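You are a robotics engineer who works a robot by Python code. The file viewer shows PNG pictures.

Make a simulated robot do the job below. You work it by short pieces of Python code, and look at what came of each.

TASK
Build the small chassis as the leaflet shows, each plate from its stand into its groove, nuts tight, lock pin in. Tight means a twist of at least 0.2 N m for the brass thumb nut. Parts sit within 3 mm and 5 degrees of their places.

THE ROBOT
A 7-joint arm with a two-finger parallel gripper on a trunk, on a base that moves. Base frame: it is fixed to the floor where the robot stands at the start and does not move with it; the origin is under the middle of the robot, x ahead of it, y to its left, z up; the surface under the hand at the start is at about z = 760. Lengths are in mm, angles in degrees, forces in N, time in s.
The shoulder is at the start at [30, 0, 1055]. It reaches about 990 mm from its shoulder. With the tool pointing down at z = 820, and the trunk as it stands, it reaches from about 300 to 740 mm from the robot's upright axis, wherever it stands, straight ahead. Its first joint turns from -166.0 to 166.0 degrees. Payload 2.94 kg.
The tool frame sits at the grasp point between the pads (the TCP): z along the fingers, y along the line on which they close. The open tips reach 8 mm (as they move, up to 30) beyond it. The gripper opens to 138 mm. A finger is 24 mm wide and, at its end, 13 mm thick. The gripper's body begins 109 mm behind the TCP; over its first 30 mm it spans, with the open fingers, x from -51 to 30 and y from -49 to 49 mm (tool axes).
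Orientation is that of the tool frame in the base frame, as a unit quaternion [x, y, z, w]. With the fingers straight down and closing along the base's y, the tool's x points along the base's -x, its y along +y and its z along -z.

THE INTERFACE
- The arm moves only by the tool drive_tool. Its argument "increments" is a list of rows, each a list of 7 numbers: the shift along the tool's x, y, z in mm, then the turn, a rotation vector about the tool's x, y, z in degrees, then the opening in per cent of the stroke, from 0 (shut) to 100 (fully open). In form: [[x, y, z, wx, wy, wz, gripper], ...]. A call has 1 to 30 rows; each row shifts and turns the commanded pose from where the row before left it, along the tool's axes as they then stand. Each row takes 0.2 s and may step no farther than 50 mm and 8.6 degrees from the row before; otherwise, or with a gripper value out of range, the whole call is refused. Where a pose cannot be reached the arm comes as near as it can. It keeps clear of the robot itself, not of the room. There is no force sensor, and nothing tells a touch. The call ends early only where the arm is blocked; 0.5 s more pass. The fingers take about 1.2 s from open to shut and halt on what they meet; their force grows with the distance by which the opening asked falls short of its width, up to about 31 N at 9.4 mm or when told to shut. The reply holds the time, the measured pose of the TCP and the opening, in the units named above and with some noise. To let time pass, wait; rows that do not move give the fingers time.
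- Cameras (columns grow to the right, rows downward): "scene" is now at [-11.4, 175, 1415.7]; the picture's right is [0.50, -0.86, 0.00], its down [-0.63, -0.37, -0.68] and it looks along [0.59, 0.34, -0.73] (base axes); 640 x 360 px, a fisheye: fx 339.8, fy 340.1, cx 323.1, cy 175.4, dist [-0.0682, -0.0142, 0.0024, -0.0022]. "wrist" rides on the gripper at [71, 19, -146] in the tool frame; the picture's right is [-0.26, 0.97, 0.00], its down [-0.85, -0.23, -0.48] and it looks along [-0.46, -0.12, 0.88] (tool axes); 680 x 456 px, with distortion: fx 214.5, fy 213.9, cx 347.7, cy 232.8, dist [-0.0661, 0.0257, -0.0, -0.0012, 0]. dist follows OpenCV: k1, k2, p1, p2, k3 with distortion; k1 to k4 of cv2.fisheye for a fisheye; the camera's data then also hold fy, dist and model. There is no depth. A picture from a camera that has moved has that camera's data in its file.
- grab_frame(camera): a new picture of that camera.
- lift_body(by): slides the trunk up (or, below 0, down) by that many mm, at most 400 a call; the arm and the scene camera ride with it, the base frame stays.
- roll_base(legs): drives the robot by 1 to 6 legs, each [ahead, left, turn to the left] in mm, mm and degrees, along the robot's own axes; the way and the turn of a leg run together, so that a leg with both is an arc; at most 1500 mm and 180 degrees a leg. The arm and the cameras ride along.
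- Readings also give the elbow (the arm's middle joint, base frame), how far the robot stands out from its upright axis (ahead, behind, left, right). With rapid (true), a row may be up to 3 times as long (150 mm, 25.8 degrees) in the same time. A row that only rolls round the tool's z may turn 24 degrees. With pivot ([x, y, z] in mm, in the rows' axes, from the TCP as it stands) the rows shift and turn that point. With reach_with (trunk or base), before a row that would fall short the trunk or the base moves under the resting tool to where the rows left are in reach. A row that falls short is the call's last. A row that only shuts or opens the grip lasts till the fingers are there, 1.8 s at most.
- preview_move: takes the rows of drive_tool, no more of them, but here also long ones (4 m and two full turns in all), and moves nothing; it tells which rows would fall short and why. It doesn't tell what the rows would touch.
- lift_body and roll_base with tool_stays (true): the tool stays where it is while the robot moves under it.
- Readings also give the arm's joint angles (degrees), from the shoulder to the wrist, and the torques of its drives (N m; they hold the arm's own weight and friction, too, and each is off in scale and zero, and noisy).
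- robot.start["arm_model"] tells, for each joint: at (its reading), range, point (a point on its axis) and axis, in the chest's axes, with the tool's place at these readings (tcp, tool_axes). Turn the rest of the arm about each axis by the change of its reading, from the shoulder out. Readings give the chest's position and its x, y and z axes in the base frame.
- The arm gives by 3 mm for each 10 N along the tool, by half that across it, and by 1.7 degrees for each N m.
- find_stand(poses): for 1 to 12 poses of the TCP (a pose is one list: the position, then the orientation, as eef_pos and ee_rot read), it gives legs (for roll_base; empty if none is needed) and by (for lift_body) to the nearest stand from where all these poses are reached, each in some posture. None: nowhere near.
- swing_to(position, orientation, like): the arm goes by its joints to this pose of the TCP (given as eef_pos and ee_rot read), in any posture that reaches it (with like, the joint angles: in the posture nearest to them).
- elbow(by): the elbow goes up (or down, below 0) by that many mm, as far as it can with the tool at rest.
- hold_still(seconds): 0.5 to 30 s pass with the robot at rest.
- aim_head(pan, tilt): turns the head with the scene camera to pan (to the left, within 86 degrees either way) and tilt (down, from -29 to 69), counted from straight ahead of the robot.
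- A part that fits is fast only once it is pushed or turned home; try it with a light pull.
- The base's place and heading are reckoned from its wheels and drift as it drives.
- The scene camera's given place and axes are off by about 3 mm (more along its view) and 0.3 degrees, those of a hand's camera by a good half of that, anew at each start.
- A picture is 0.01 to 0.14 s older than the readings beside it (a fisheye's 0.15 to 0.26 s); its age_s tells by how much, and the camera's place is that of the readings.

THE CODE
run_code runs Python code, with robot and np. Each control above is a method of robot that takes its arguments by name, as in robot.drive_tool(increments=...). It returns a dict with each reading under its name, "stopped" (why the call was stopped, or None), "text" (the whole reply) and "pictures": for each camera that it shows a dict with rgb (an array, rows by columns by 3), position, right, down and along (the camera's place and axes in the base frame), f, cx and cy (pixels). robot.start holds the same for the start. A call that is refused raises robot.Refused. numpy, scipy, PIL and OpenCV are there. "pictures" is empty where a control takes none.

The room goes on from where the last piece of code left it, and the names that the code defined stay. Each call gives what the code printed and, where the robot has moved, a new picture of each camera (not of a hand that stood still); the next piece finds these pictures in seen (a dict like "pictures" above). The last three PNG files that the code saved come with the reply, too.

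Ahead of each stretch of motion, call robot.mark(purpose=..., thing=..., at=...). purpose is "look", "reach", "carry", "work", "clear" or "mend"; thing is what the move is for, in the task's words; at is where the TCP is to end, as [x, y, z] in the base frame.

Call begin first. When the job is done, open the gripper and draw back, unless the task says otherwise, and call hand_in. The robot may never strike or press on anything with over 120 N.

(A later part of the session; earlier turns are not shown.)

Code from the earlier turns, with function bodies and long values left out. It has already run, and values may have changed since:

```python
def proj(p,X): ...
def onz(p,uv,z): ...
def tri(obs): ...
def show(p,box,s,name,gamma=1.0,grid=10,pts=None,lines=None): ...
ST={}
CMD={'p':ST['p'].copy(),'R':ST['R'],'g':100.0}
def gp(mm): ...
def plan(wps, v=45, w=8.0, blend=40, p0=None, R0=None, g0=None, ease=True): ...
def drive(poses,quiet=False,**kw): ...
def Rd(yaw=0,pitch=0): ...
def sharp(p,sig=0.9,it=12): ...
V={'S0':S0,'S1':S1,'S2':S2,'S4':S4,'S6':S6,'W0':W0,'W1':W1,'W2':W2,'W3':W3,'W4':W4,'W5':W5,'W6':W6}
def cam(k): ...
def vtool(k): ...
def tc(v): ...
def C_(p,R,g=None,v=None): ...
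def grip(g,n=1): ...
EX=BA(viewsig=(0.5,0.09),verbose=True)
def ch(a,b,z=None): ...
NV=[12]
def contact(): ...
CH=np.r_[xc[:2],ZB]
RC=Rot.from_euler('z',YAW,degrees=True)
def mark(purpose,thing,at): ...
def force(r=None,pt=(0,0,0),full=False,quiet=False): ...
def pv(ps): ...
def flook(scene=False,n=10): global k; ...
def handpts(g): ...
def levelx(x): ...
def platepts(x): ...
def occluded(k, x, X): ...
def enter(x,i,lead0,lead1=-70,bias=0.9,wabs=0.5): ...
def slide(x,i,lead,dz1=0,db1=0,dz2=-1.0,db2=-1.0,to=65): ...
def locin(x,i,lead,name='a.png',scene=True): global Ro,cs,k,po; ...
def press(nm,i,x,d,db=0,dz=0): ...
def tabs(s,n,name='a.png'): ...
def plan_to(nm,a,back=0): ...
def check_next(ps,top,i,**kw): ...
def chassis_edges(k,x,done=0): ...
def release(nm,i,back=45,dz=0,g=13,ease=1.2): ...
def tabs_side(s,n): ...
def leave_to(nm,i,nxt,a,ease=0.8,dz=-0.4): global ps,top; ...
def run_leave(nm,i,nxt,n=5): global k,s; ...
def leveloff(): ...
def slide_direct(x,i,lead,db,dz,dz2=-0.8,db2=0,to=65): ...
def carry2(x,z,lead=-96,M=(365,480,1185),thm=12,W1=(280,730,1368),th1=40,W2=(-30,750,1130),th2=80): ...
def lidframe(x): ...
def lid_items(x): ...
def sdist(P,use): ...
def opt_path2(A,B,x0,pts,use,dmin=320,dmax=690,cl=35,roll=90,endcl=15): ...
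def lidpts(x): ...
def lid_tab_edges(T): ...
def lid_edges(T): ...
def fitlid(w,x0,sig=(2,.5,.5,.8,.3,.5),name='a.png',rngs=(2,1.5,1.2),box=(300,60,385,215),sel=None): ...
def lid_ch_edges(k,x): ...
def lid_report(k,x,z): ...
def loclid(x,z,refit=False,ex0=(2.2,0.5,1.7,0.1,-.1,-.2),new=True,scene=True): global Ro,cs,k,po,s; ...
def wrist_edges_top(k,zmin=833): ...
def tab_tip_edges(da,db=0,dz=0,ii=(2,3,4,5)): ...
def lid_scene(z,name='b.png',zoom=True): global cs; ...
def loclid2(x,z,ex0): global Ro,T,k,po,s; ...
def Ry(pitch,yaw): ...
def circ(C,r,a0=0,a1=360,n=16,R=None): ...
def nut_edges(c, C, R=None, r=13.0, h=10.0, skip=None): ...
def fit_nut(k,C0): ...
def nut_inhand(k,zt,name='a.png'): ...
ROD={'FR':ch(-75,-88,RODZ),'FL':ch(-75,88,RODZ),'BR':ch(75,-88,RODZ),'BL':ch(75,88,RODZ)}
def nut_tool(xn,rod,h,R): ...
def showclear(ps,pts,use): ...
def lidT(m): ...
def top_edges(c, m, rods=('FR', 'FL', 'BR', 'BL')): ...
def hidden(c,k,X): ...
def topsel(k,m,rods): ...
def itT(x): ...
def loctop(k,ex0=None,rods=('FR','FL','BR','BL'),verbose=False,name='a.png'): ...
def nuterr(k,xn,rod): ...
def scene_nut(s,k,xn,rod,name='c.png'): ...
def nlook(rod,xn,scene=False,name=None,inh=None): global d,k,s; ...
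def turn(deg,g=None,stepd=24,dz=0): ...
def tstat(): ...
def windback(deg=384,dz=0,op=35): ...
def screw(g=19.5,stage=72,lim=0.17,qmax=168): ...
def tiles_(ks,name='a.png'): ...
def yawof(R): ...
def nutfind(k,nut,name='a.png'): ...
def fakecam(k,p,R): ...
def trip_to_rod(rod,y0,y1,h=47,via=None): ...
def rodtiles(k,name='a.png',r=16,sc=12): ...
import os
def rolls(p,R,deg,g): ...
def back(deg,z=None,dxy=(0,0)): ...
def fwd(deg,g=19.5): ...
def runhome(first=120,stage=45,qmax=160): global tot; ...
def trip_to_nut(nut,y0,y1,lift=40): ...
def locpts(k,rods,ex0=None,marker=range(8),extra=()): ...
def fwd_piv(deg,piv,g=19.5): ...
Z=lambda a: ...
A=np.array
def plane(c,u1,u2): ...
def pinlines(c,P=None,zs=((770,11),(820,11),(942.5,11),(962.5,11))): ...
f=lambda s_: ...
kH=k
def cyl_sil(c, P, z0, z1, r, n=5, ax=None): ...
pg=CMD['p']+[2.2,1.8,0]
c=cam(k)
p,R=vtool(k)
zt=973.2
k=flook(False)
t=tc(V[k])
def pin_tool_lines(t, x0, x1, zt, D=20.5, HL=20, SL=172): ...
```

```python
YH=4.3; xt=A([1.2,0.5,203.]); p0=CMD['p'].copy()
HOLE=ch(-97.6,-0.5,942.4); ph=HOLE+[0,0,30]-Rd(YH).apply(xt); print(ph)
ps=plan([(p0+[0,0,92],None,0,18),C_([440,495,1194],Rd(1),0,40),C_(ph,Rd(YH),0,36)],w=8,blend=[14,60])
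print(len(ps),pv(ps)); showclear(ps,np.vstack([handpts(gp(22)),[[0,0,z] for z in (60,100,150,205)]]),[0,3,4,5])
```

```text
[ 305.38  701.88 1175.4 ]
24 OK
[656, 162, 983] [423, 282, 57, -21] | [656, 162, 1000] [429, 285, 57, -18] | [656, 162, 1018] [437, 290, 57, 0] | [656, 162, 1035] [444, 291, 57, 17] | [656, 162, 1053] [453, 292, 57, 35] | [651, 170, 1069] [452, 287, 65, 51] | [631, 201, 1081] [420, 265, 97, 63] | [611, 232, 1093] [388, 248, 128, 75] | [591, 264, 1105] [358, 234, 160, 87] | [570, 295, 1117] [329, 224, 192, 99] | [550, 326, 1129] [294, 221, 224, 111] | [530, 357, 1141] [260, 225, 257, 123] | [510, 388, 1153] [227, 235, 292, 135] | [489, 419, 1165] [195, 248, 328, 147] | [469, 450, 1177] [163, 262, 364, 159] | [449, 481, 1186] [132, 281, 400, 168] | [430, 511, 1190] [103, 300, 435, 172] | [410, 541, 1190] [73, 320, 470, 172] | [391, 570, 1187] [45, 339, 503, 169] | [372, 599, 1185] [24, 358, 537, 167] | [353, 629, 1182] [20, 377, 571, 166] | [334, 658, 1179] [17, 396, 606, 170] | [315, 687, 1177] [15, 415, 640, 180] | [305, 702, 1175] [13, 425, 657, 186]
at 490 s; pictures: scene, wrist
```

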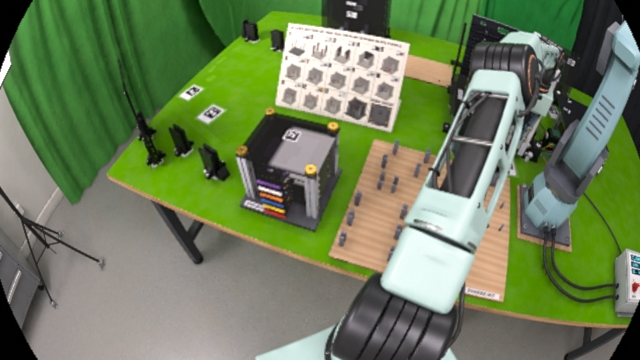

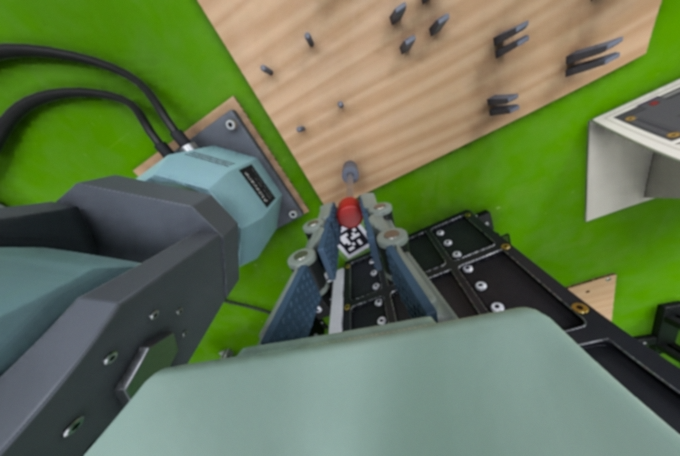

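```python
mark('carry','lock pin',ph-[0,0,201])
drive(ps[:5]); force()
k=flook(True); s='S%d'%(NV[0]-1); t=tc(V[k]); kOut=k; sOut=s
show(sharp(t,.9,8),(315,140,385,240),10,'a.png',0.7,10,lines=pin_tool_lines(t,(1,0),(1,0),11.2))
c=cam(s); p,R=vtool(k); show(sharp(c,.9,8),(475,105,545,195),11,'b.png',0.7,10,pts=proj(c,p+R.apply([[1,0,11],[1,0,31],[1,0,203]])))
```

```text
t 491.3 p [ 655.05  162.31 1054.2 ] dp [-1.45  0.01  1.27] dR [-0.01 -0.11 -0.14] gap 21.5 q [56.9, 59.6, -30.7, 37.3, 26.0, 87.2, -16.7] tq [0.67, -24.36, -2.94, -7.42, 0.03, 0.12, 0.0] chest [-10.9, 331.9, 1156.0]
force on tool (chassis axes) [ 0.1 -0.  -0.4] moment [-0.08 -0.    0.03] dtq [ 0.58  0.06  0.5  -0.26  0.06  0.11  0.04]
at 491 s; pictures: scene, wrist, a.png, b.png
```

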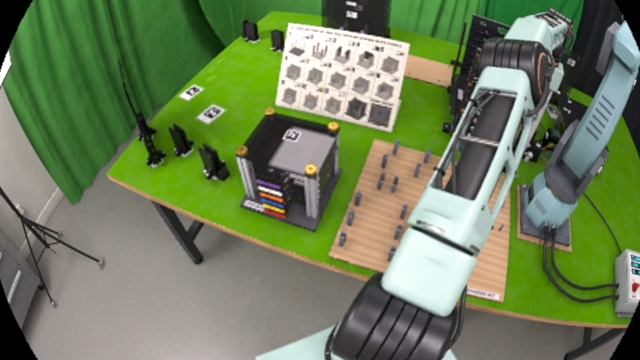

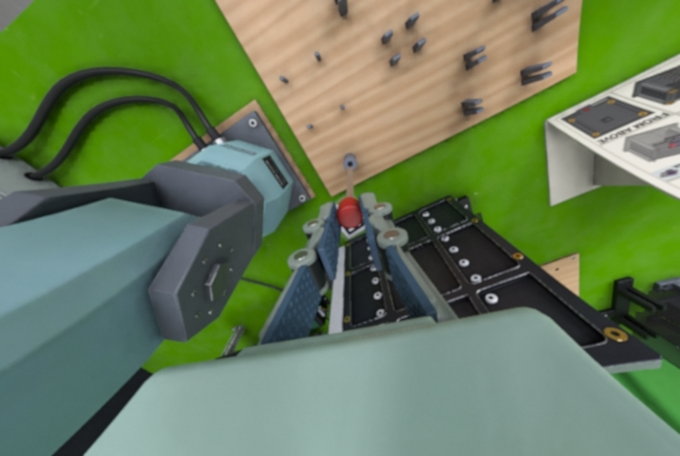

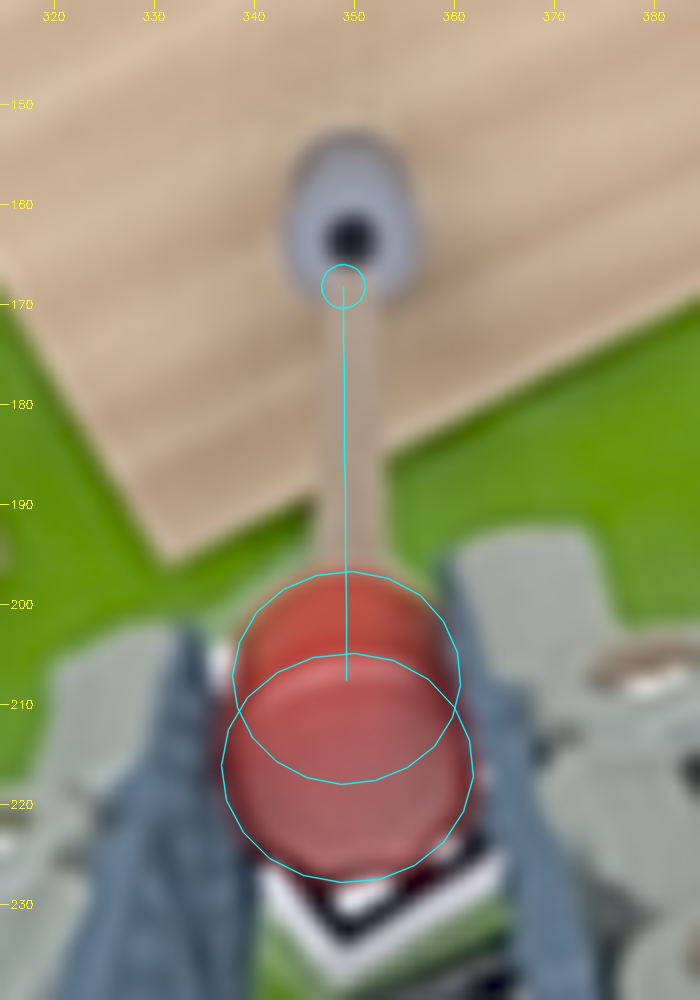

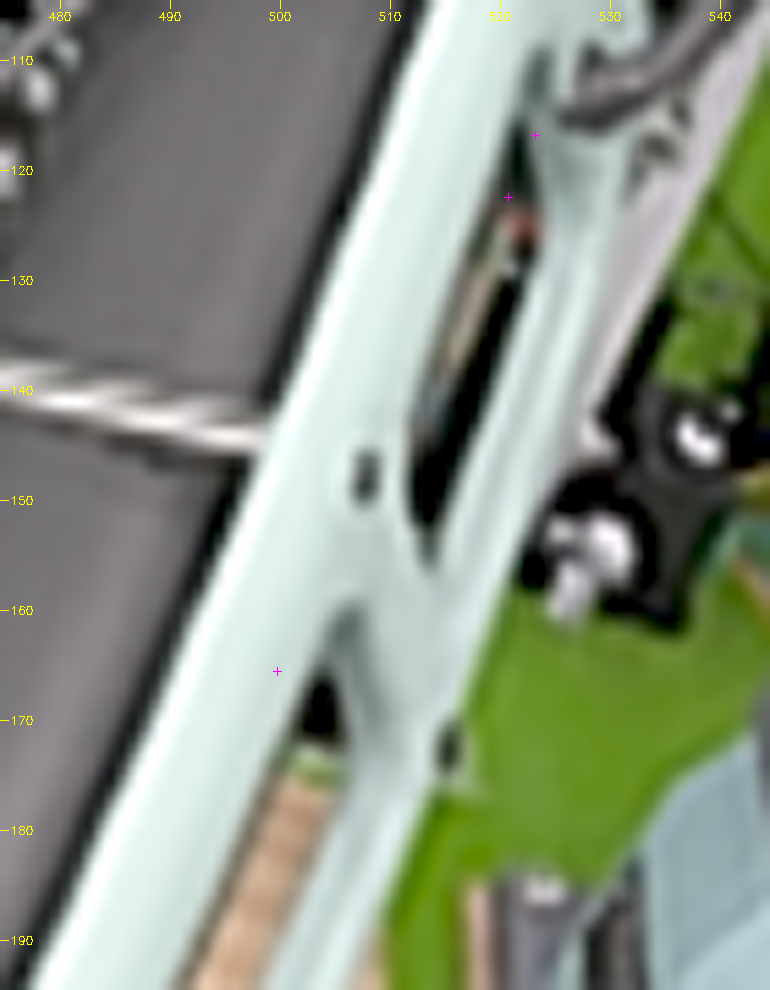

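```python
mark('carry','lock pin',ph-[0,0,201])
ps=plan([C_([440,495,1194],Rd(1),0,40),C_(ph,Rd(YH),0,36)],w=8,blend=[60]); ps=plan([(CMD['p']+[0,0,14],None,0,28),C_([440,495,1194],Rd(1),0,40),C_(ph,Rd(YH),0,36)],w=8,blend=[14,60])
drive(ps); force()
k=flook(True); s='S%d'%(NV[0]-1); t=tc(V[k])
loctop(k,np.zeros(6),rods=(),name='c.png'); c=cam(k); p,R=vtool(k); print('tip',p+R.apply(xt)-HOLE)
ring=np.array([[np.cos(u),np.sin(u),0] for u in np.linspace(0,2*np.pi,21)])
show(sharp(t,.9,8),(315,130,385,230),12,'a.png',0.6,10,lines=pin_tool_lines(t,(1,0),(1,0),11.2)+[proj(c,HOLE+6.5*ring)])
c=cam(s); show(sharp(c,.9,8),(230,120,310,230),9,'b.png',0.7,10,pts=proj(c,p+R.apply([[1,0,11],[1,0,31],[1,0,203]])),lines=[proj(c,HOLE+6.5*ring)])
```

```text
t 495.6 p [ 306.09  703.16 1173.5 ] dp [ 0.71  1.27 -1.9 ] dR [-0.    0.11  0.06] gap 21.5 q [-18.7, 13.1, -22.8, 92.0, 5.3, 76.0, 40.8] tq [0.39, -13.68, -1.11, -7.68, 0.13, -0.02, -0.1] chest [-10.9, 331.9, 1155.4]
force on tool (chassis axes) [ 0.2  0.2 -0. ] moment [-0.11 -0.02 -0.05] dtq [ 0.3  -0.62  0.2   0.17  0.11 -0.01 -0.06]
EX [-0.97 -0.25 -0.24 -0.04  0.09  0.11] 5
tip [-0.28 -0.07 28.81]
at 496 s; pictures: scene, wrist, c.png, a.png, b.png
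```

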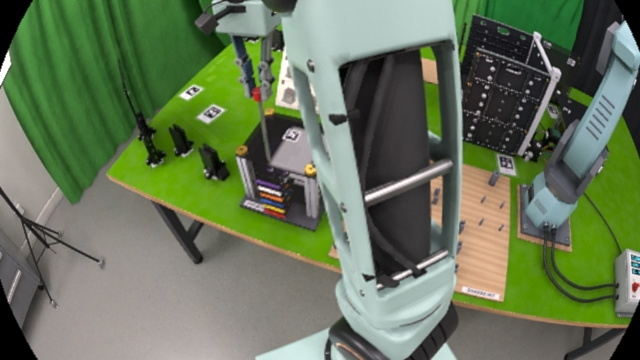

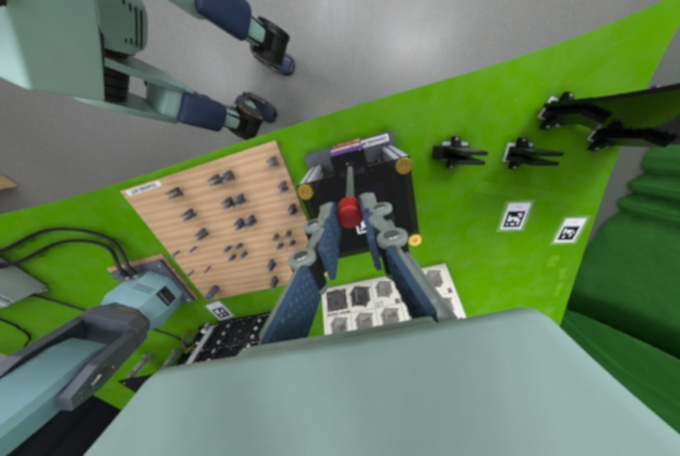

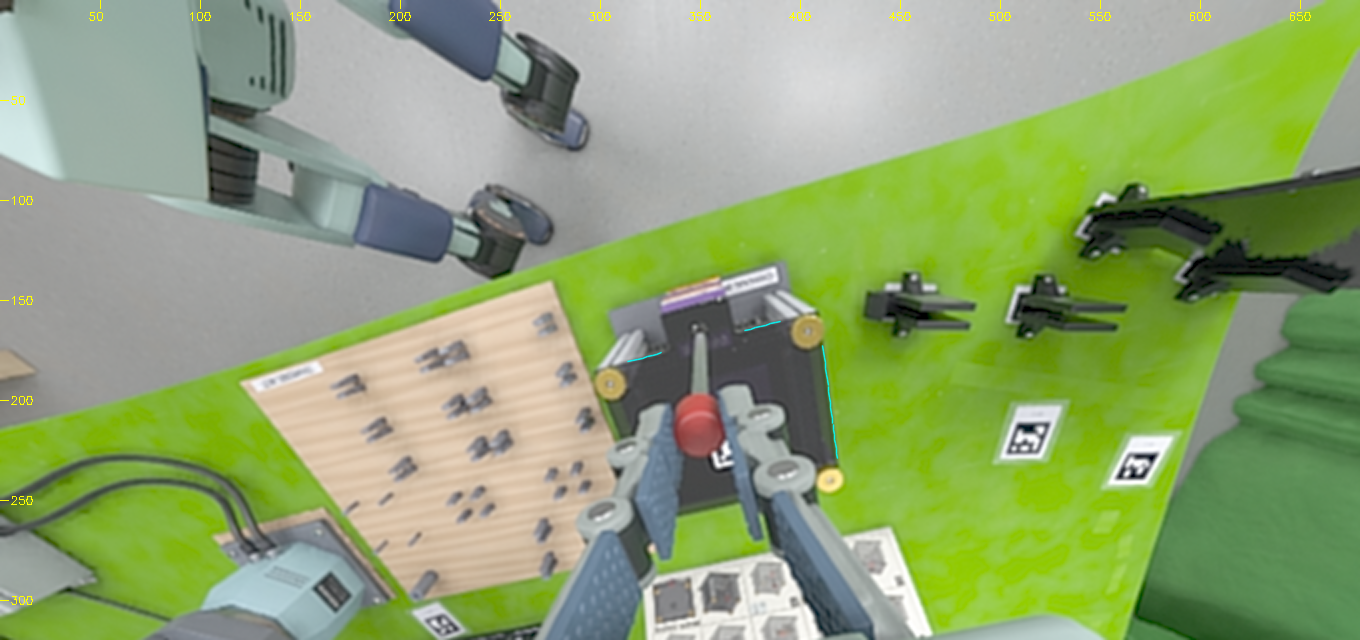

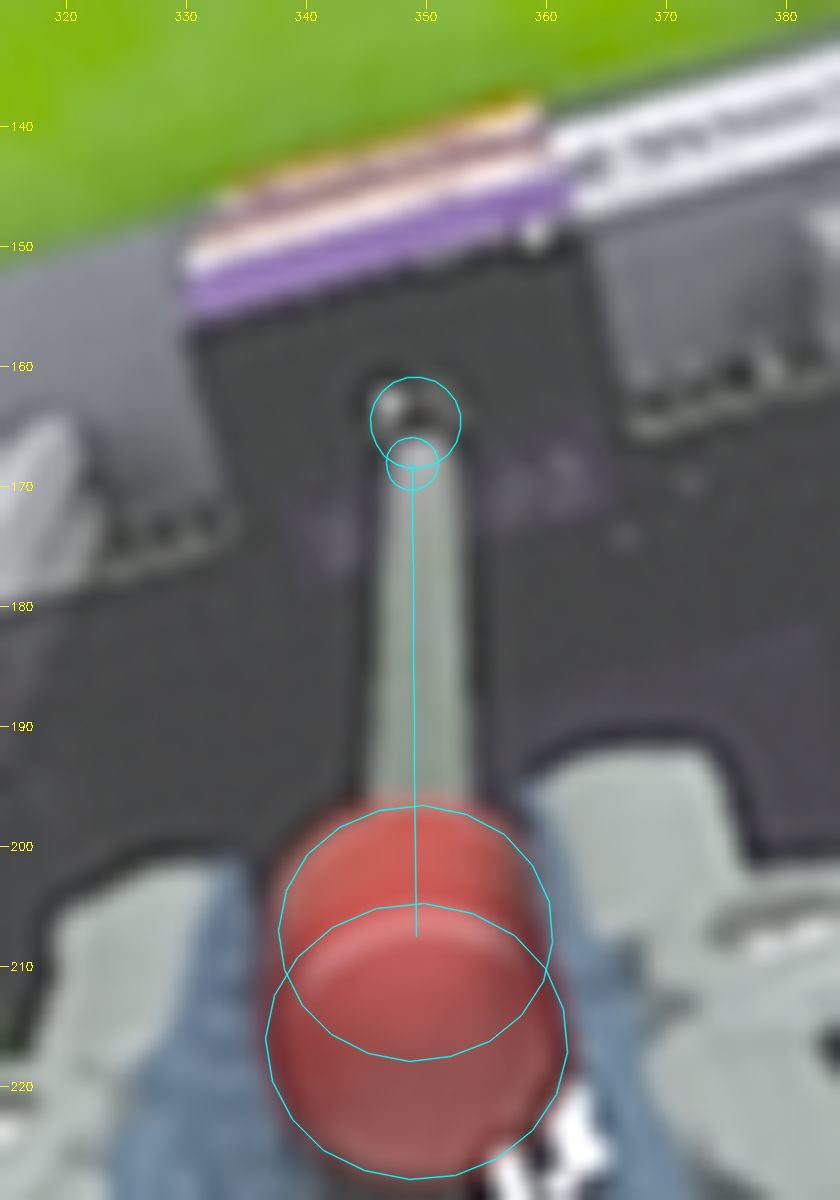

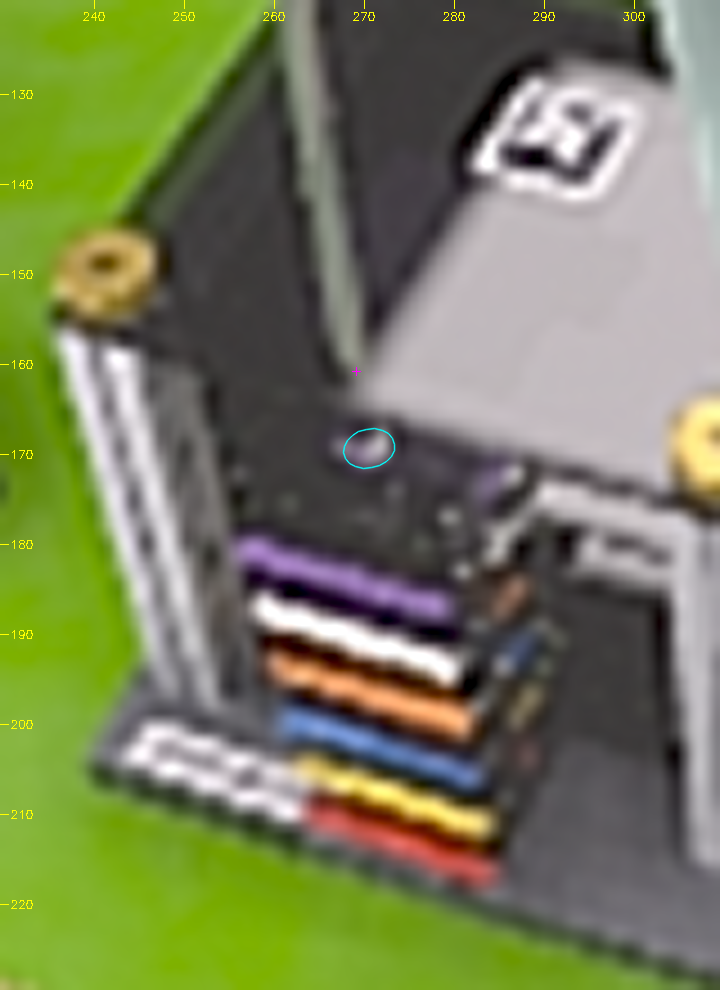

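```python
def pinstat(k,name='a.png',s=None):
    c=cam(k); p,R=vtool(k); t=tc(V[k]); L=lambda X:np.r_[RC.inv().apply(X-CH)[:2],X[2]].round(1)
    print('head(a,b,z)',L(p+R.apply([1,0,31])),'tip',L(p+R.apply(xt)),'tilt',(RC.inv().apply(R.apply([0,0,1]))[:2]*57.3).round(2))
    show(sharp(t,.9,8),(270,110,430,240),6,name,0.6,20,lines=pin_tool_lines(t,(1,0),xt[:2],11.2)+[proj(c,HOLE+6.5*ring)],pts=[proj(c,ROD[r]) for r in ROD])
    if s: c=cam(s); show(sharp(c,.9,8),(230,120,310,230),9,'b.png',0.7,10,pts=proj(c,p+R.apply([[1,0,11],[1,0,31],xt])),lines=[proj(c,HOLE+6.5*ring)])
xt=A([1.0,0.7,203.]); pinstat(k,'t.png'); os.remove('t.png')
p_in=CMD['p']+RC.apply([0.5,0,0]); z_off=vtool(k)[0][2]-CMD['p'][2]; print(z_off)
tipz=lambda z: np.r_[p_in[:2],z+203-z_off]
mark('carry','lock pin',tipz(771))
drive(plan([(tipz(950),None,0,12),(tipz(905),None,0,9)],blend=4)); force()
ex0=EX[k].copy(); k=flook(True); s='S%d'%(NV[0]-1); loctop(k,ex0,rods=(),name=None); pinstat(k,s=s)
```

```text
head(a,b,z) [ -97.7   -1.  1143.2] tip [-97.7  -0.4 971.2] tilt [ 0. -0.]
-1.193712599989567
t 497.4 p [ 303.6  703.8 1109.9] dp [-2.28  1.88  0.71] dR [ 0.    0.   -0.05] gap 21.5 q [-18.3, 15.5, -22.0, 99.8, 6.4, 66.0, 40.1] tq [-0.45, -13.98, -1.29, -7.55, 0.05, 0.09, -0.06] chest [-10.9, 331.9, 1155.4]
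force on tool (chassis axes) [ 0.7  0.  -0.9] moment [ 0.03  0.06 -0.02] dtq [-0.54 -0.52  0.15 -0.08  0.03  0.1  -0.02]
EX [-0.29 -0.07 -0.03 -0.05  0.06  0.06] 5
head(a,b,z) [ -98.8   -0.5 1077.7] tip [-98.8  -0.1 905.7] tilt [-0.01 -0.09]
at 497 s; pictures: scene, wrist, a.png, b.png
```

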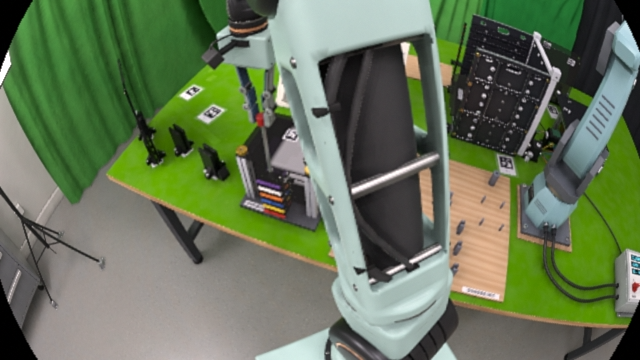

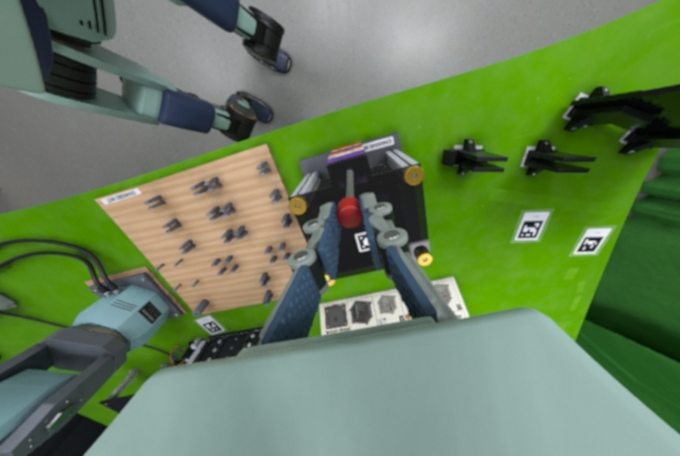

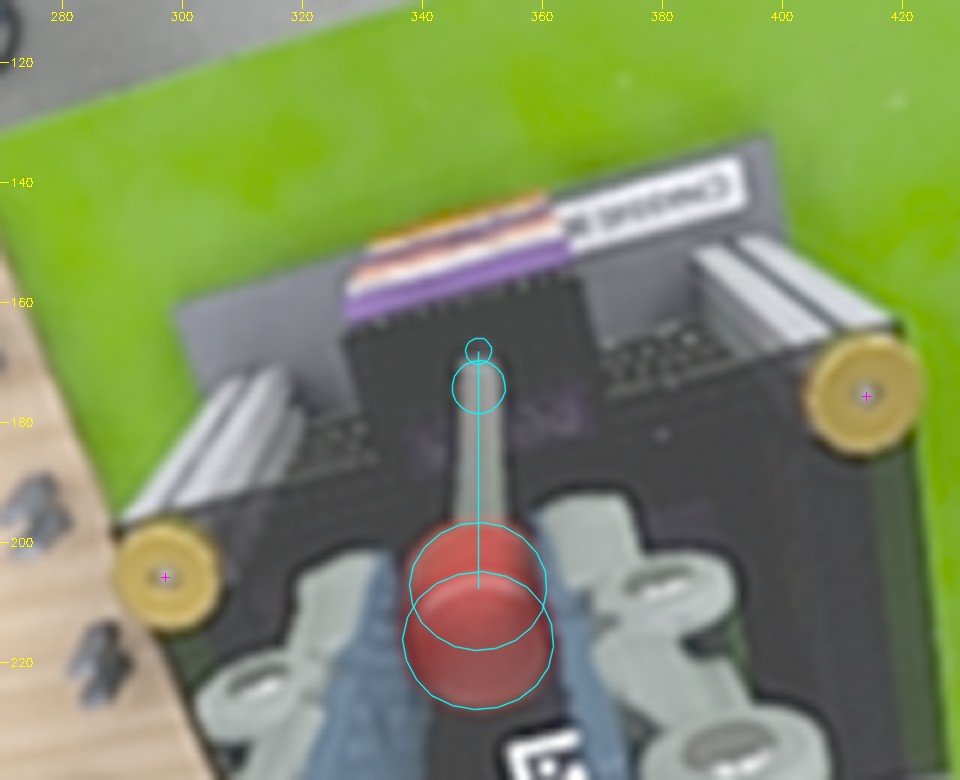

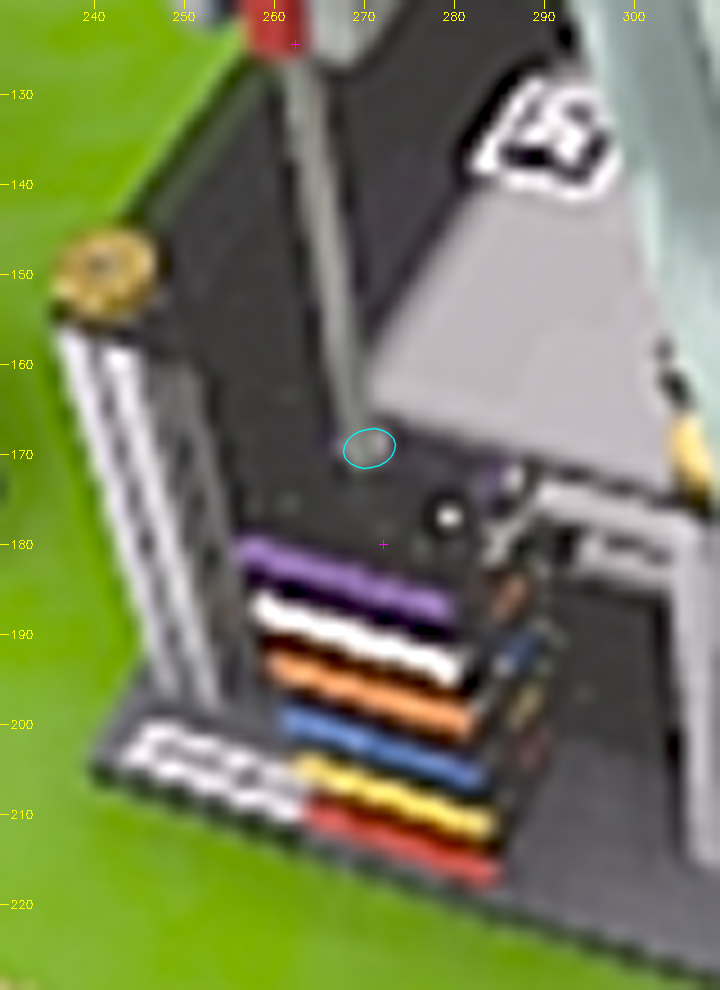

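```python
p_in=p_in+RC.apply([1.3,-0.2,0]); mark('carry','lock pin',tipz(771))
drive(plan([(tipz(897),None,0,8),(tipz(845),None,0,10)],blend=3)); f=force()
ex0=EX[k].copy(); k=flook(True); s='S%d'%(NV[0]-1); loctop(k,ex0,rods=(),name=None); pinstat(k,s=s)
```

```text
t 499.4 p [ 306.79  703.35 1047.5 ] dp [-0.39  1.53 -1.69] dR [0.1  0.35 0.17] gap 21.5 q [-17.0, 19.9, -21.1, 104.6, 8.5, 57.2, 38.1] tq [0.64, -14.13, -1.42, -7.3, 0.03, -0.04, -0.06] chest [-11.0, 331.9, 1155.4]
force on tool (chassis axes) [-0.4 -0.3 -0.3] moment [ 0.02 -0.07 -0.01] dtq [ 0.55  0.15  0.26 -0.38  0.02 -0.03 -0.02]
EX [-0.27 -0.22 -0.08 -0.06  0.17 -0.28] 4
head(a,b,z) [ -96.7    0.1 1016.9] tip [-97.2   0.5 844.9] tilt [-0.18 -0.1 ]
at 499 s; pictures: scene, wrist, a.png, b.png
```

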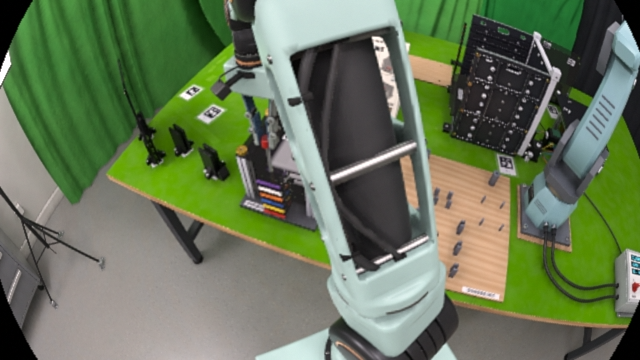

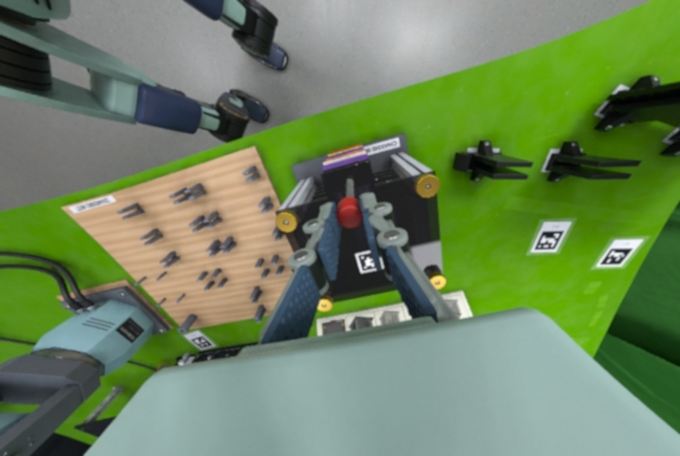

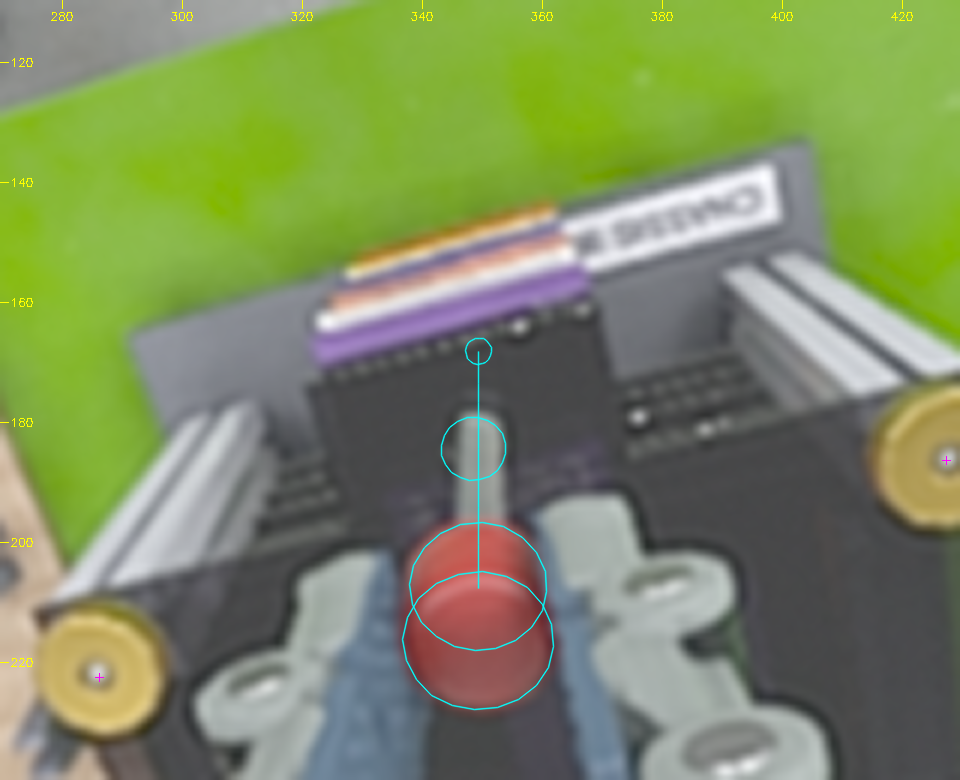

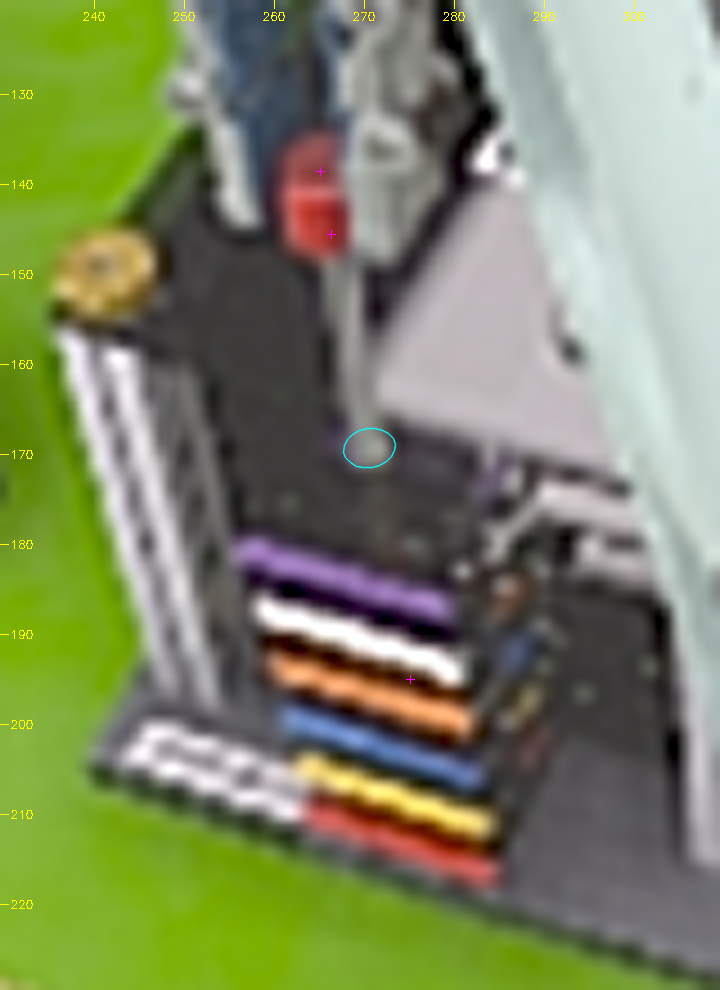

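```python
p_in=p_in+RC.apply([-0.2,-0.6,0]); mark('carry','lock pin',tipz(771))
drive(plan([(tipz(784),None,0,10)],blend=3)); f=force()
ex0=EX[k].copy(); k=flook(True); s='S%d'%(NV[0]-1); loctop(k,ex0,rods=(),name=None); pinstat(k,s=s)
```

```text
t 501.3 p [305.7  703.67 986.9 ] dp [-1.33  2.46 -1.29] dR [0.11 0.12 0.06] gap 21.5 q [-15.7, 25.0, -19.6, 108.6, 11.0, 48.3, 36.1] tq [0.03, -15.75, -1.78, -6.51, 0.04, -0.03, -0.06] chest [-11.0, 331.9, 1155.4]
force on tool (chassis axes) [ 0.1 -0.2 -1.1] moment [-0.02  0.01 -0.02] dtq [-0.06 -0.62  0.09 -0.3   0.03 -0.02 -0.02]
EX [-0.3   0.16  0.09 -0.03  0.14 -0.21] 3
head(a,b,z) [-98.2  -1.1 955.4] tip [-98.5  -0.6 783.4] tilt [-0.12 -0.07]
at 501 s; pictures: scene, wrist, a.png, b.png
```

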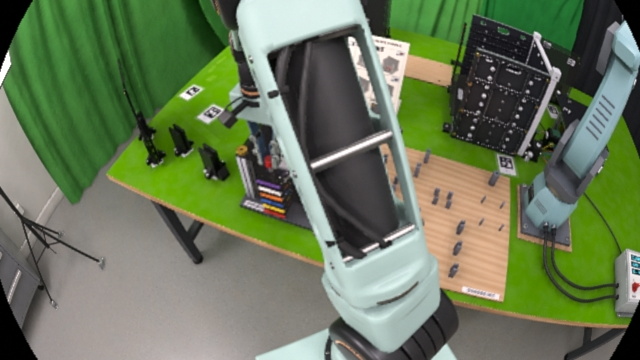

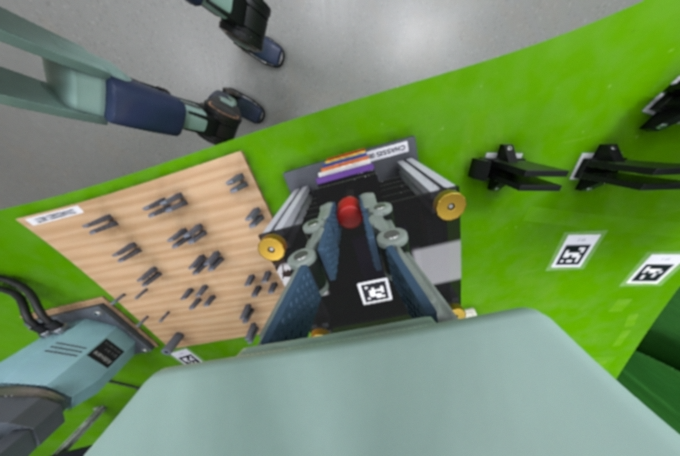

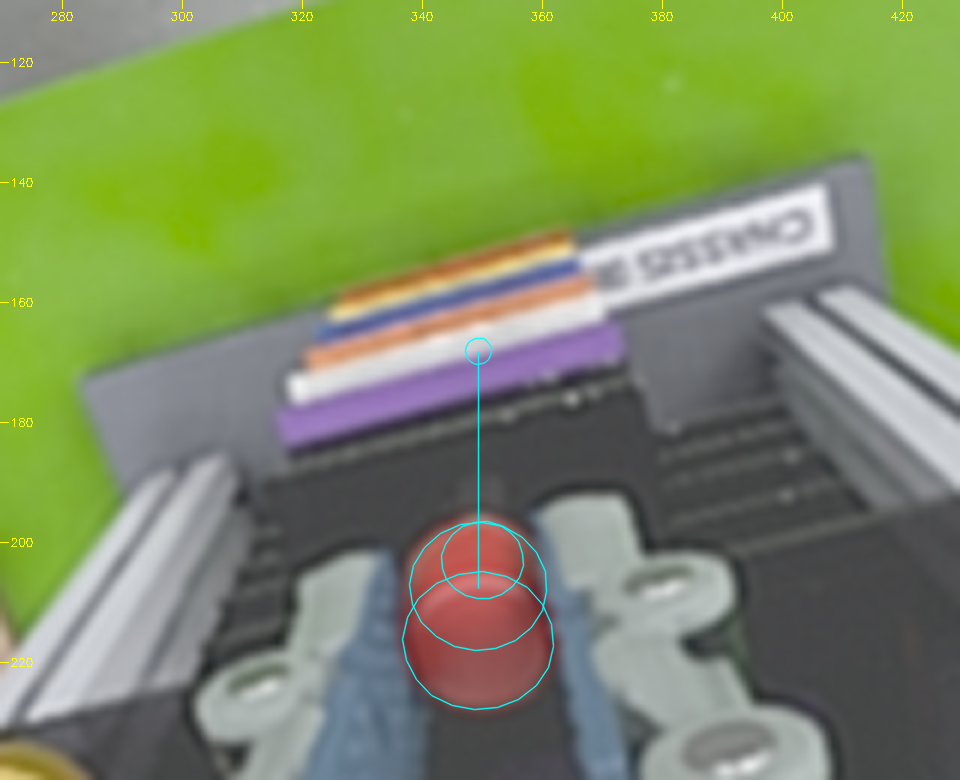

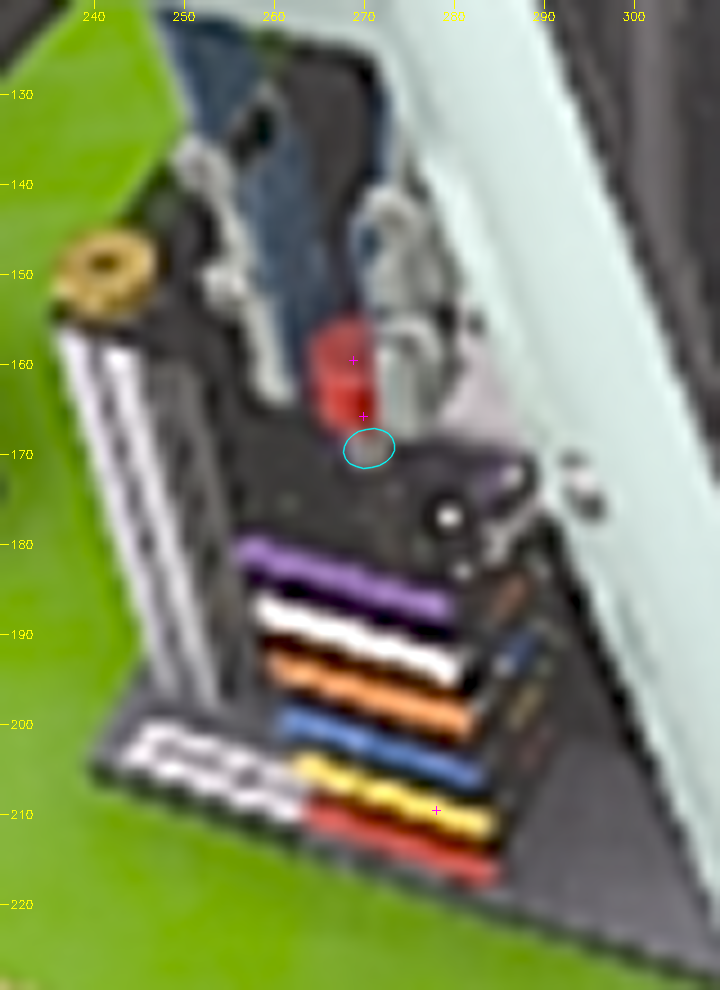

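```python
p0=CMD['p'].copy(); mark('work','lock pin',p0-[0,0,15])
drive(plan([(p0+RC.apply([0.4,0,0])-[0,0,9.5],None,0)],v=5,ease=False)); f=force()
if f[2]<2.5:
    drive(plan([(CMD['p']-[0,0,6.5],None,0)],v=3.3,ease=False)); contact(); f=force()
ex0=EX[k].copy(); k=flook(True); s='S%d'%(NV[0]-1)
obs=locpts(k,['FL','FR'],ex0); pinstat(k,s=s)
```

```text
t 502.1 p [305.9  703.56 978.  ] dp [-1.54  2.32 -0.69] dR [0.11 0.23 0.06] gap 21.5 q [-15.4, 25.9, -19.3, 109.0, 11.5, 47.0, 35.7] tq [0.3, -15.33, -1.68, -6.18, 0.05, -0.04, -0.09] chest [-10.9, 331.9, 1155.4]
force on tool (chassis axes) [-0.1 -0.2  0.1] moment [-0.03 -0.04 -0.04] dtq [ 0.21 -0.04  0.22 -0.08  0.04 -0.03 -0.05]
t 502.7 p [305.98 702.86 972.6 ] dp [-1.45  1.62  0.41] dR [-0.01  0.23 -0.05] gap 21.5 q [-15.1, 26.5, -19.1, 109.1, 11.8, 46.5, 35.4] tq [0.78, -13.79, -1.89, -6.19, -0.05, -0.15, -0.1] chest [-11.3, 331.6, 1155.5]
force on tool (chassis axes) [-1.3 -0.5  2.2] moment [ 0.05 -0.14 -0.05] dtq [ 0.69  1.61  0.02 -0.16 -0.06 -0.15 -0.06]
marker only [ 1.26 -0.65 -0.09 -0.1   0.16 -0.23] {'FL': array([0.62, 0.58]), 'FR': array([ 0.66, -0.22])}
pts [ 0.43 -1.71 -0.16 -0.06  0.02  0.03] {'FL': array([ 0.11, -0.05]), 'FR': array([ 0.16, -0.05])}
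head(a,b,z) [-96.7  -1.2 941.3] tip [-96.8  -0.6 769.3] tilt [-0.03 -0.01]
at 503 s; pictures: scene, wrist, a.png, b.png
```

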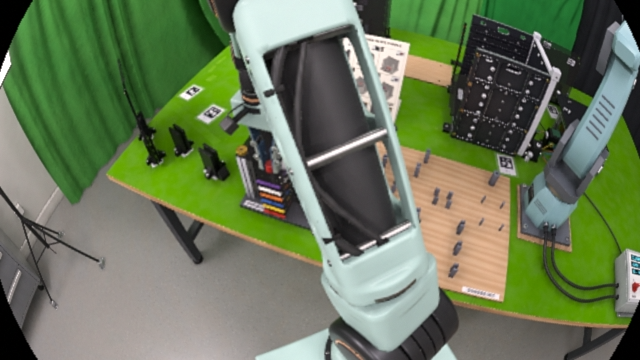

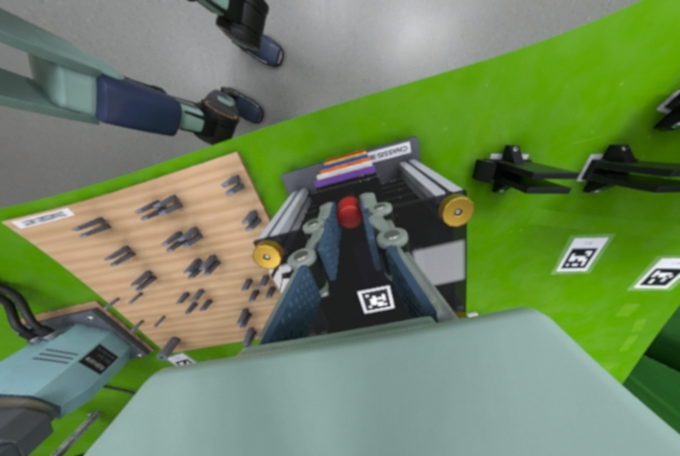

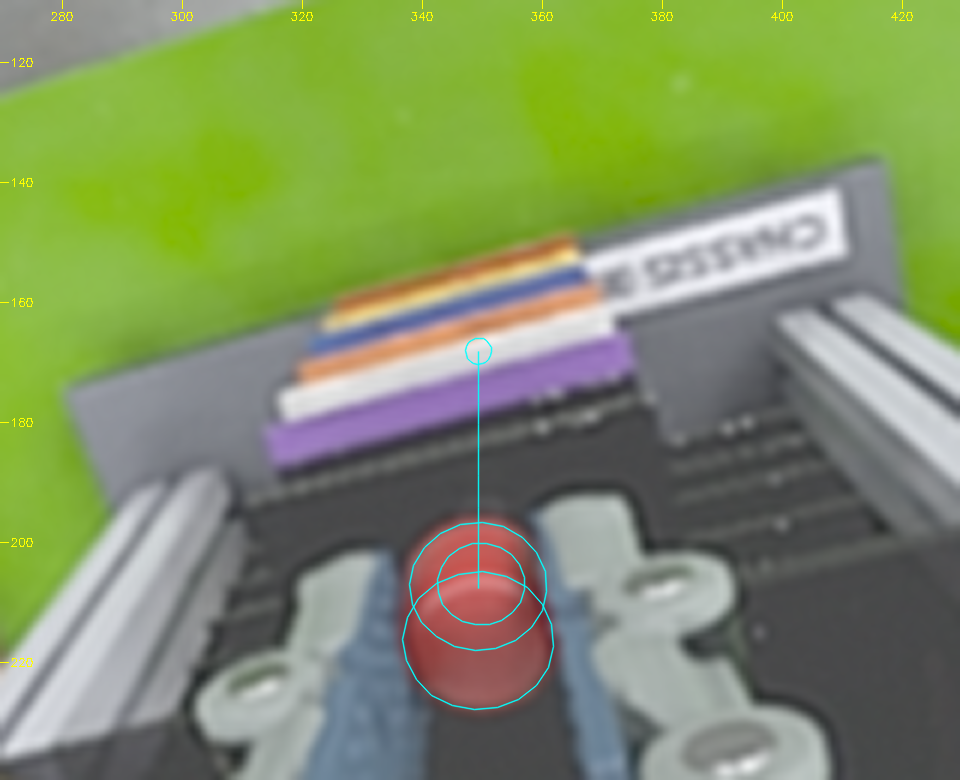

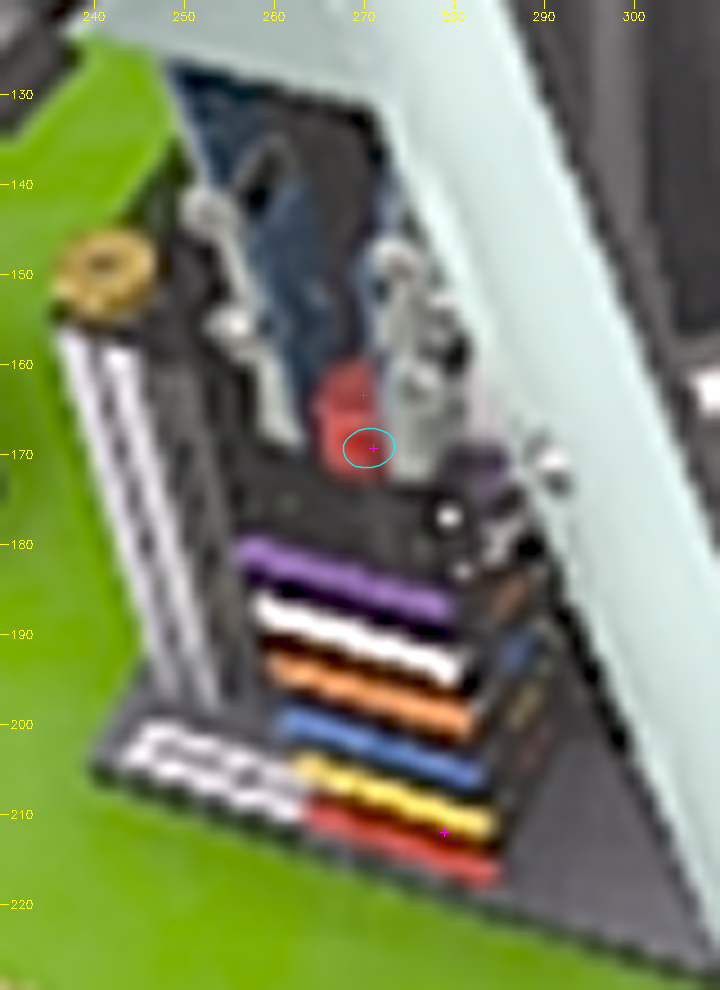

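```python
z0=ST['p'][2]; mark('work','lock pin',CMD['p']-[0,0,3])
drive(plan([(CMD['p']-[0,0,3.2],None,0)],v=1.7,ease=False)); contact(); f=force(); print('sank',z0-ST['p'][2])
k0=k; ex0=EX[k].copy(); k=flook(False); obs=locpts(k,['FL','FR'],ex0); pinstat(k,'t.png'); os.remove('t.png'); tiles_([kOut,k0,k])
```

```text
t 503.2 p [306.08 702.86 972.6 ] dp [-1.35  1.62  3.61] dR [ 0.11  0.12 -0.05] gap 21.5 q [-15.1, 26.5, -19.1, 109.1, 11.8, 46.3, 35.3] tq [1.25, -9.19, -1.54, -3.4, -0.16, -0.36, -0.09] chest [-9.5, 331.6, 1155.3]
force on tool (chassis axes) [-2.1 -0.4 13.2] moment [ 0.03 -0.13 -0.04] dtq [ 1.16  6.21  0.38  2.64 -0.17 -0.35 -0.05]
sank 0.0
marker only [ 0.59 -1.1  -0.79 -0.06  0.11  0.04] {'FL': array([0.08, 0.4 ]), 'FR': array([0.62, 0.21])}
pts [-0.22 -1.27 -0.57 -0.06  0.02  0.06] {'FL': array([ 0.16, -0.03]), 'FR': array([0.18, 0.01])}
head(a,b,z) [-96.4  -1.2 941.3] tip [-96.5  -0.3 769.3] tilt [-0.02  0.05]
at 503 s; pictures: scene, wrist, a.png
```

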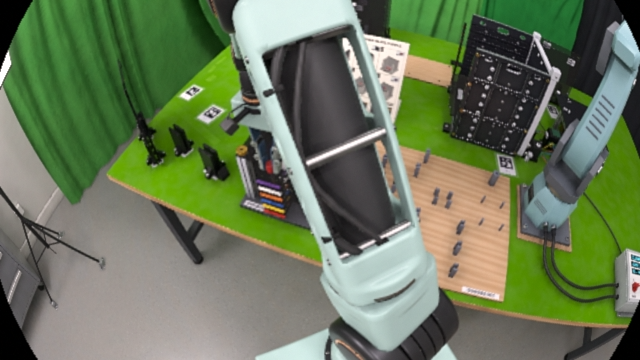

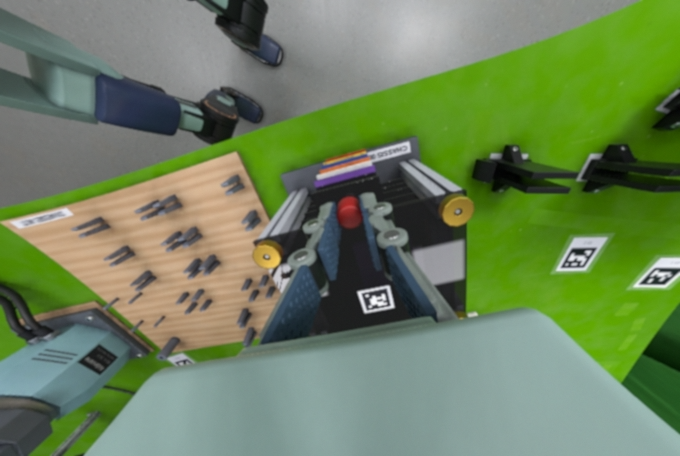

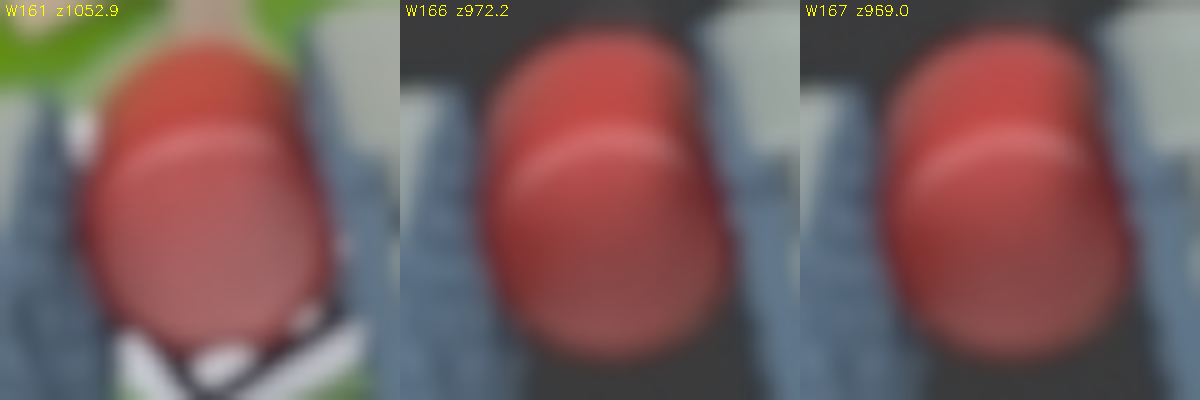

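```python
z0=ST['p'][2]; p_home=CMD['p'].copy(); mark('work','lock pin',CMD['p']+[0,0,7.5])
drive(plan([(CMD['p']+[0,0,7.5],None,0)],v=3.8,ease=False)); contact(); f=force(); print('rose',ST['p'][2]-z0)
k0=k; ex0=EX[k].copy(); k=flook(False); obs=locpts(k,['FL','FR'],ex0); pinstat(k,'t.png'); os.remove('t.png'); tiles_([kOut,k0,k])
```

```text
t 504.0 p [306.68 702.65 975.7 ] dp [-0.75  1.41 -0.79] dR [ 0.11  0.23 -0.05] gap 21.5 q [-15.0, 26.0, -19.2, 109.2, 11.7, 46.7, 35.3] tq [1.22, -15.6, -2.27, -5.9, -0.3, 0.02, -0.11] chest [-10.6, 331.7, 1154.4]
force on tool (chassis axes) [-0.8  1.4 -0.4] moment [-0.05 -0.02 -0.06] dtq [ 1.13 -0.31 -0.38  0.17 -0.31  0.03 -0.07]
rose 3.1000000000000227
marker only [ 0.88 -0.5  -0.93 -0.04  0.07  0.08] {'FL': array([-0.21, -0.1 ]), 'FR': array([0.44, 0.24])}
pts [ 0.47 -0.45 -0.6  -0.01  0.05  0.01] {'FL': array([ 0.07, -0.19]), 'FR': array([0.18, 0.01])}
head(a,b,z) [-96.2  -2.2 944.3] tip [-96.4  -1.3 772.3] tilt [-0.04  0.06]
at 504 s; pictures: scene, wrist, a.png
```

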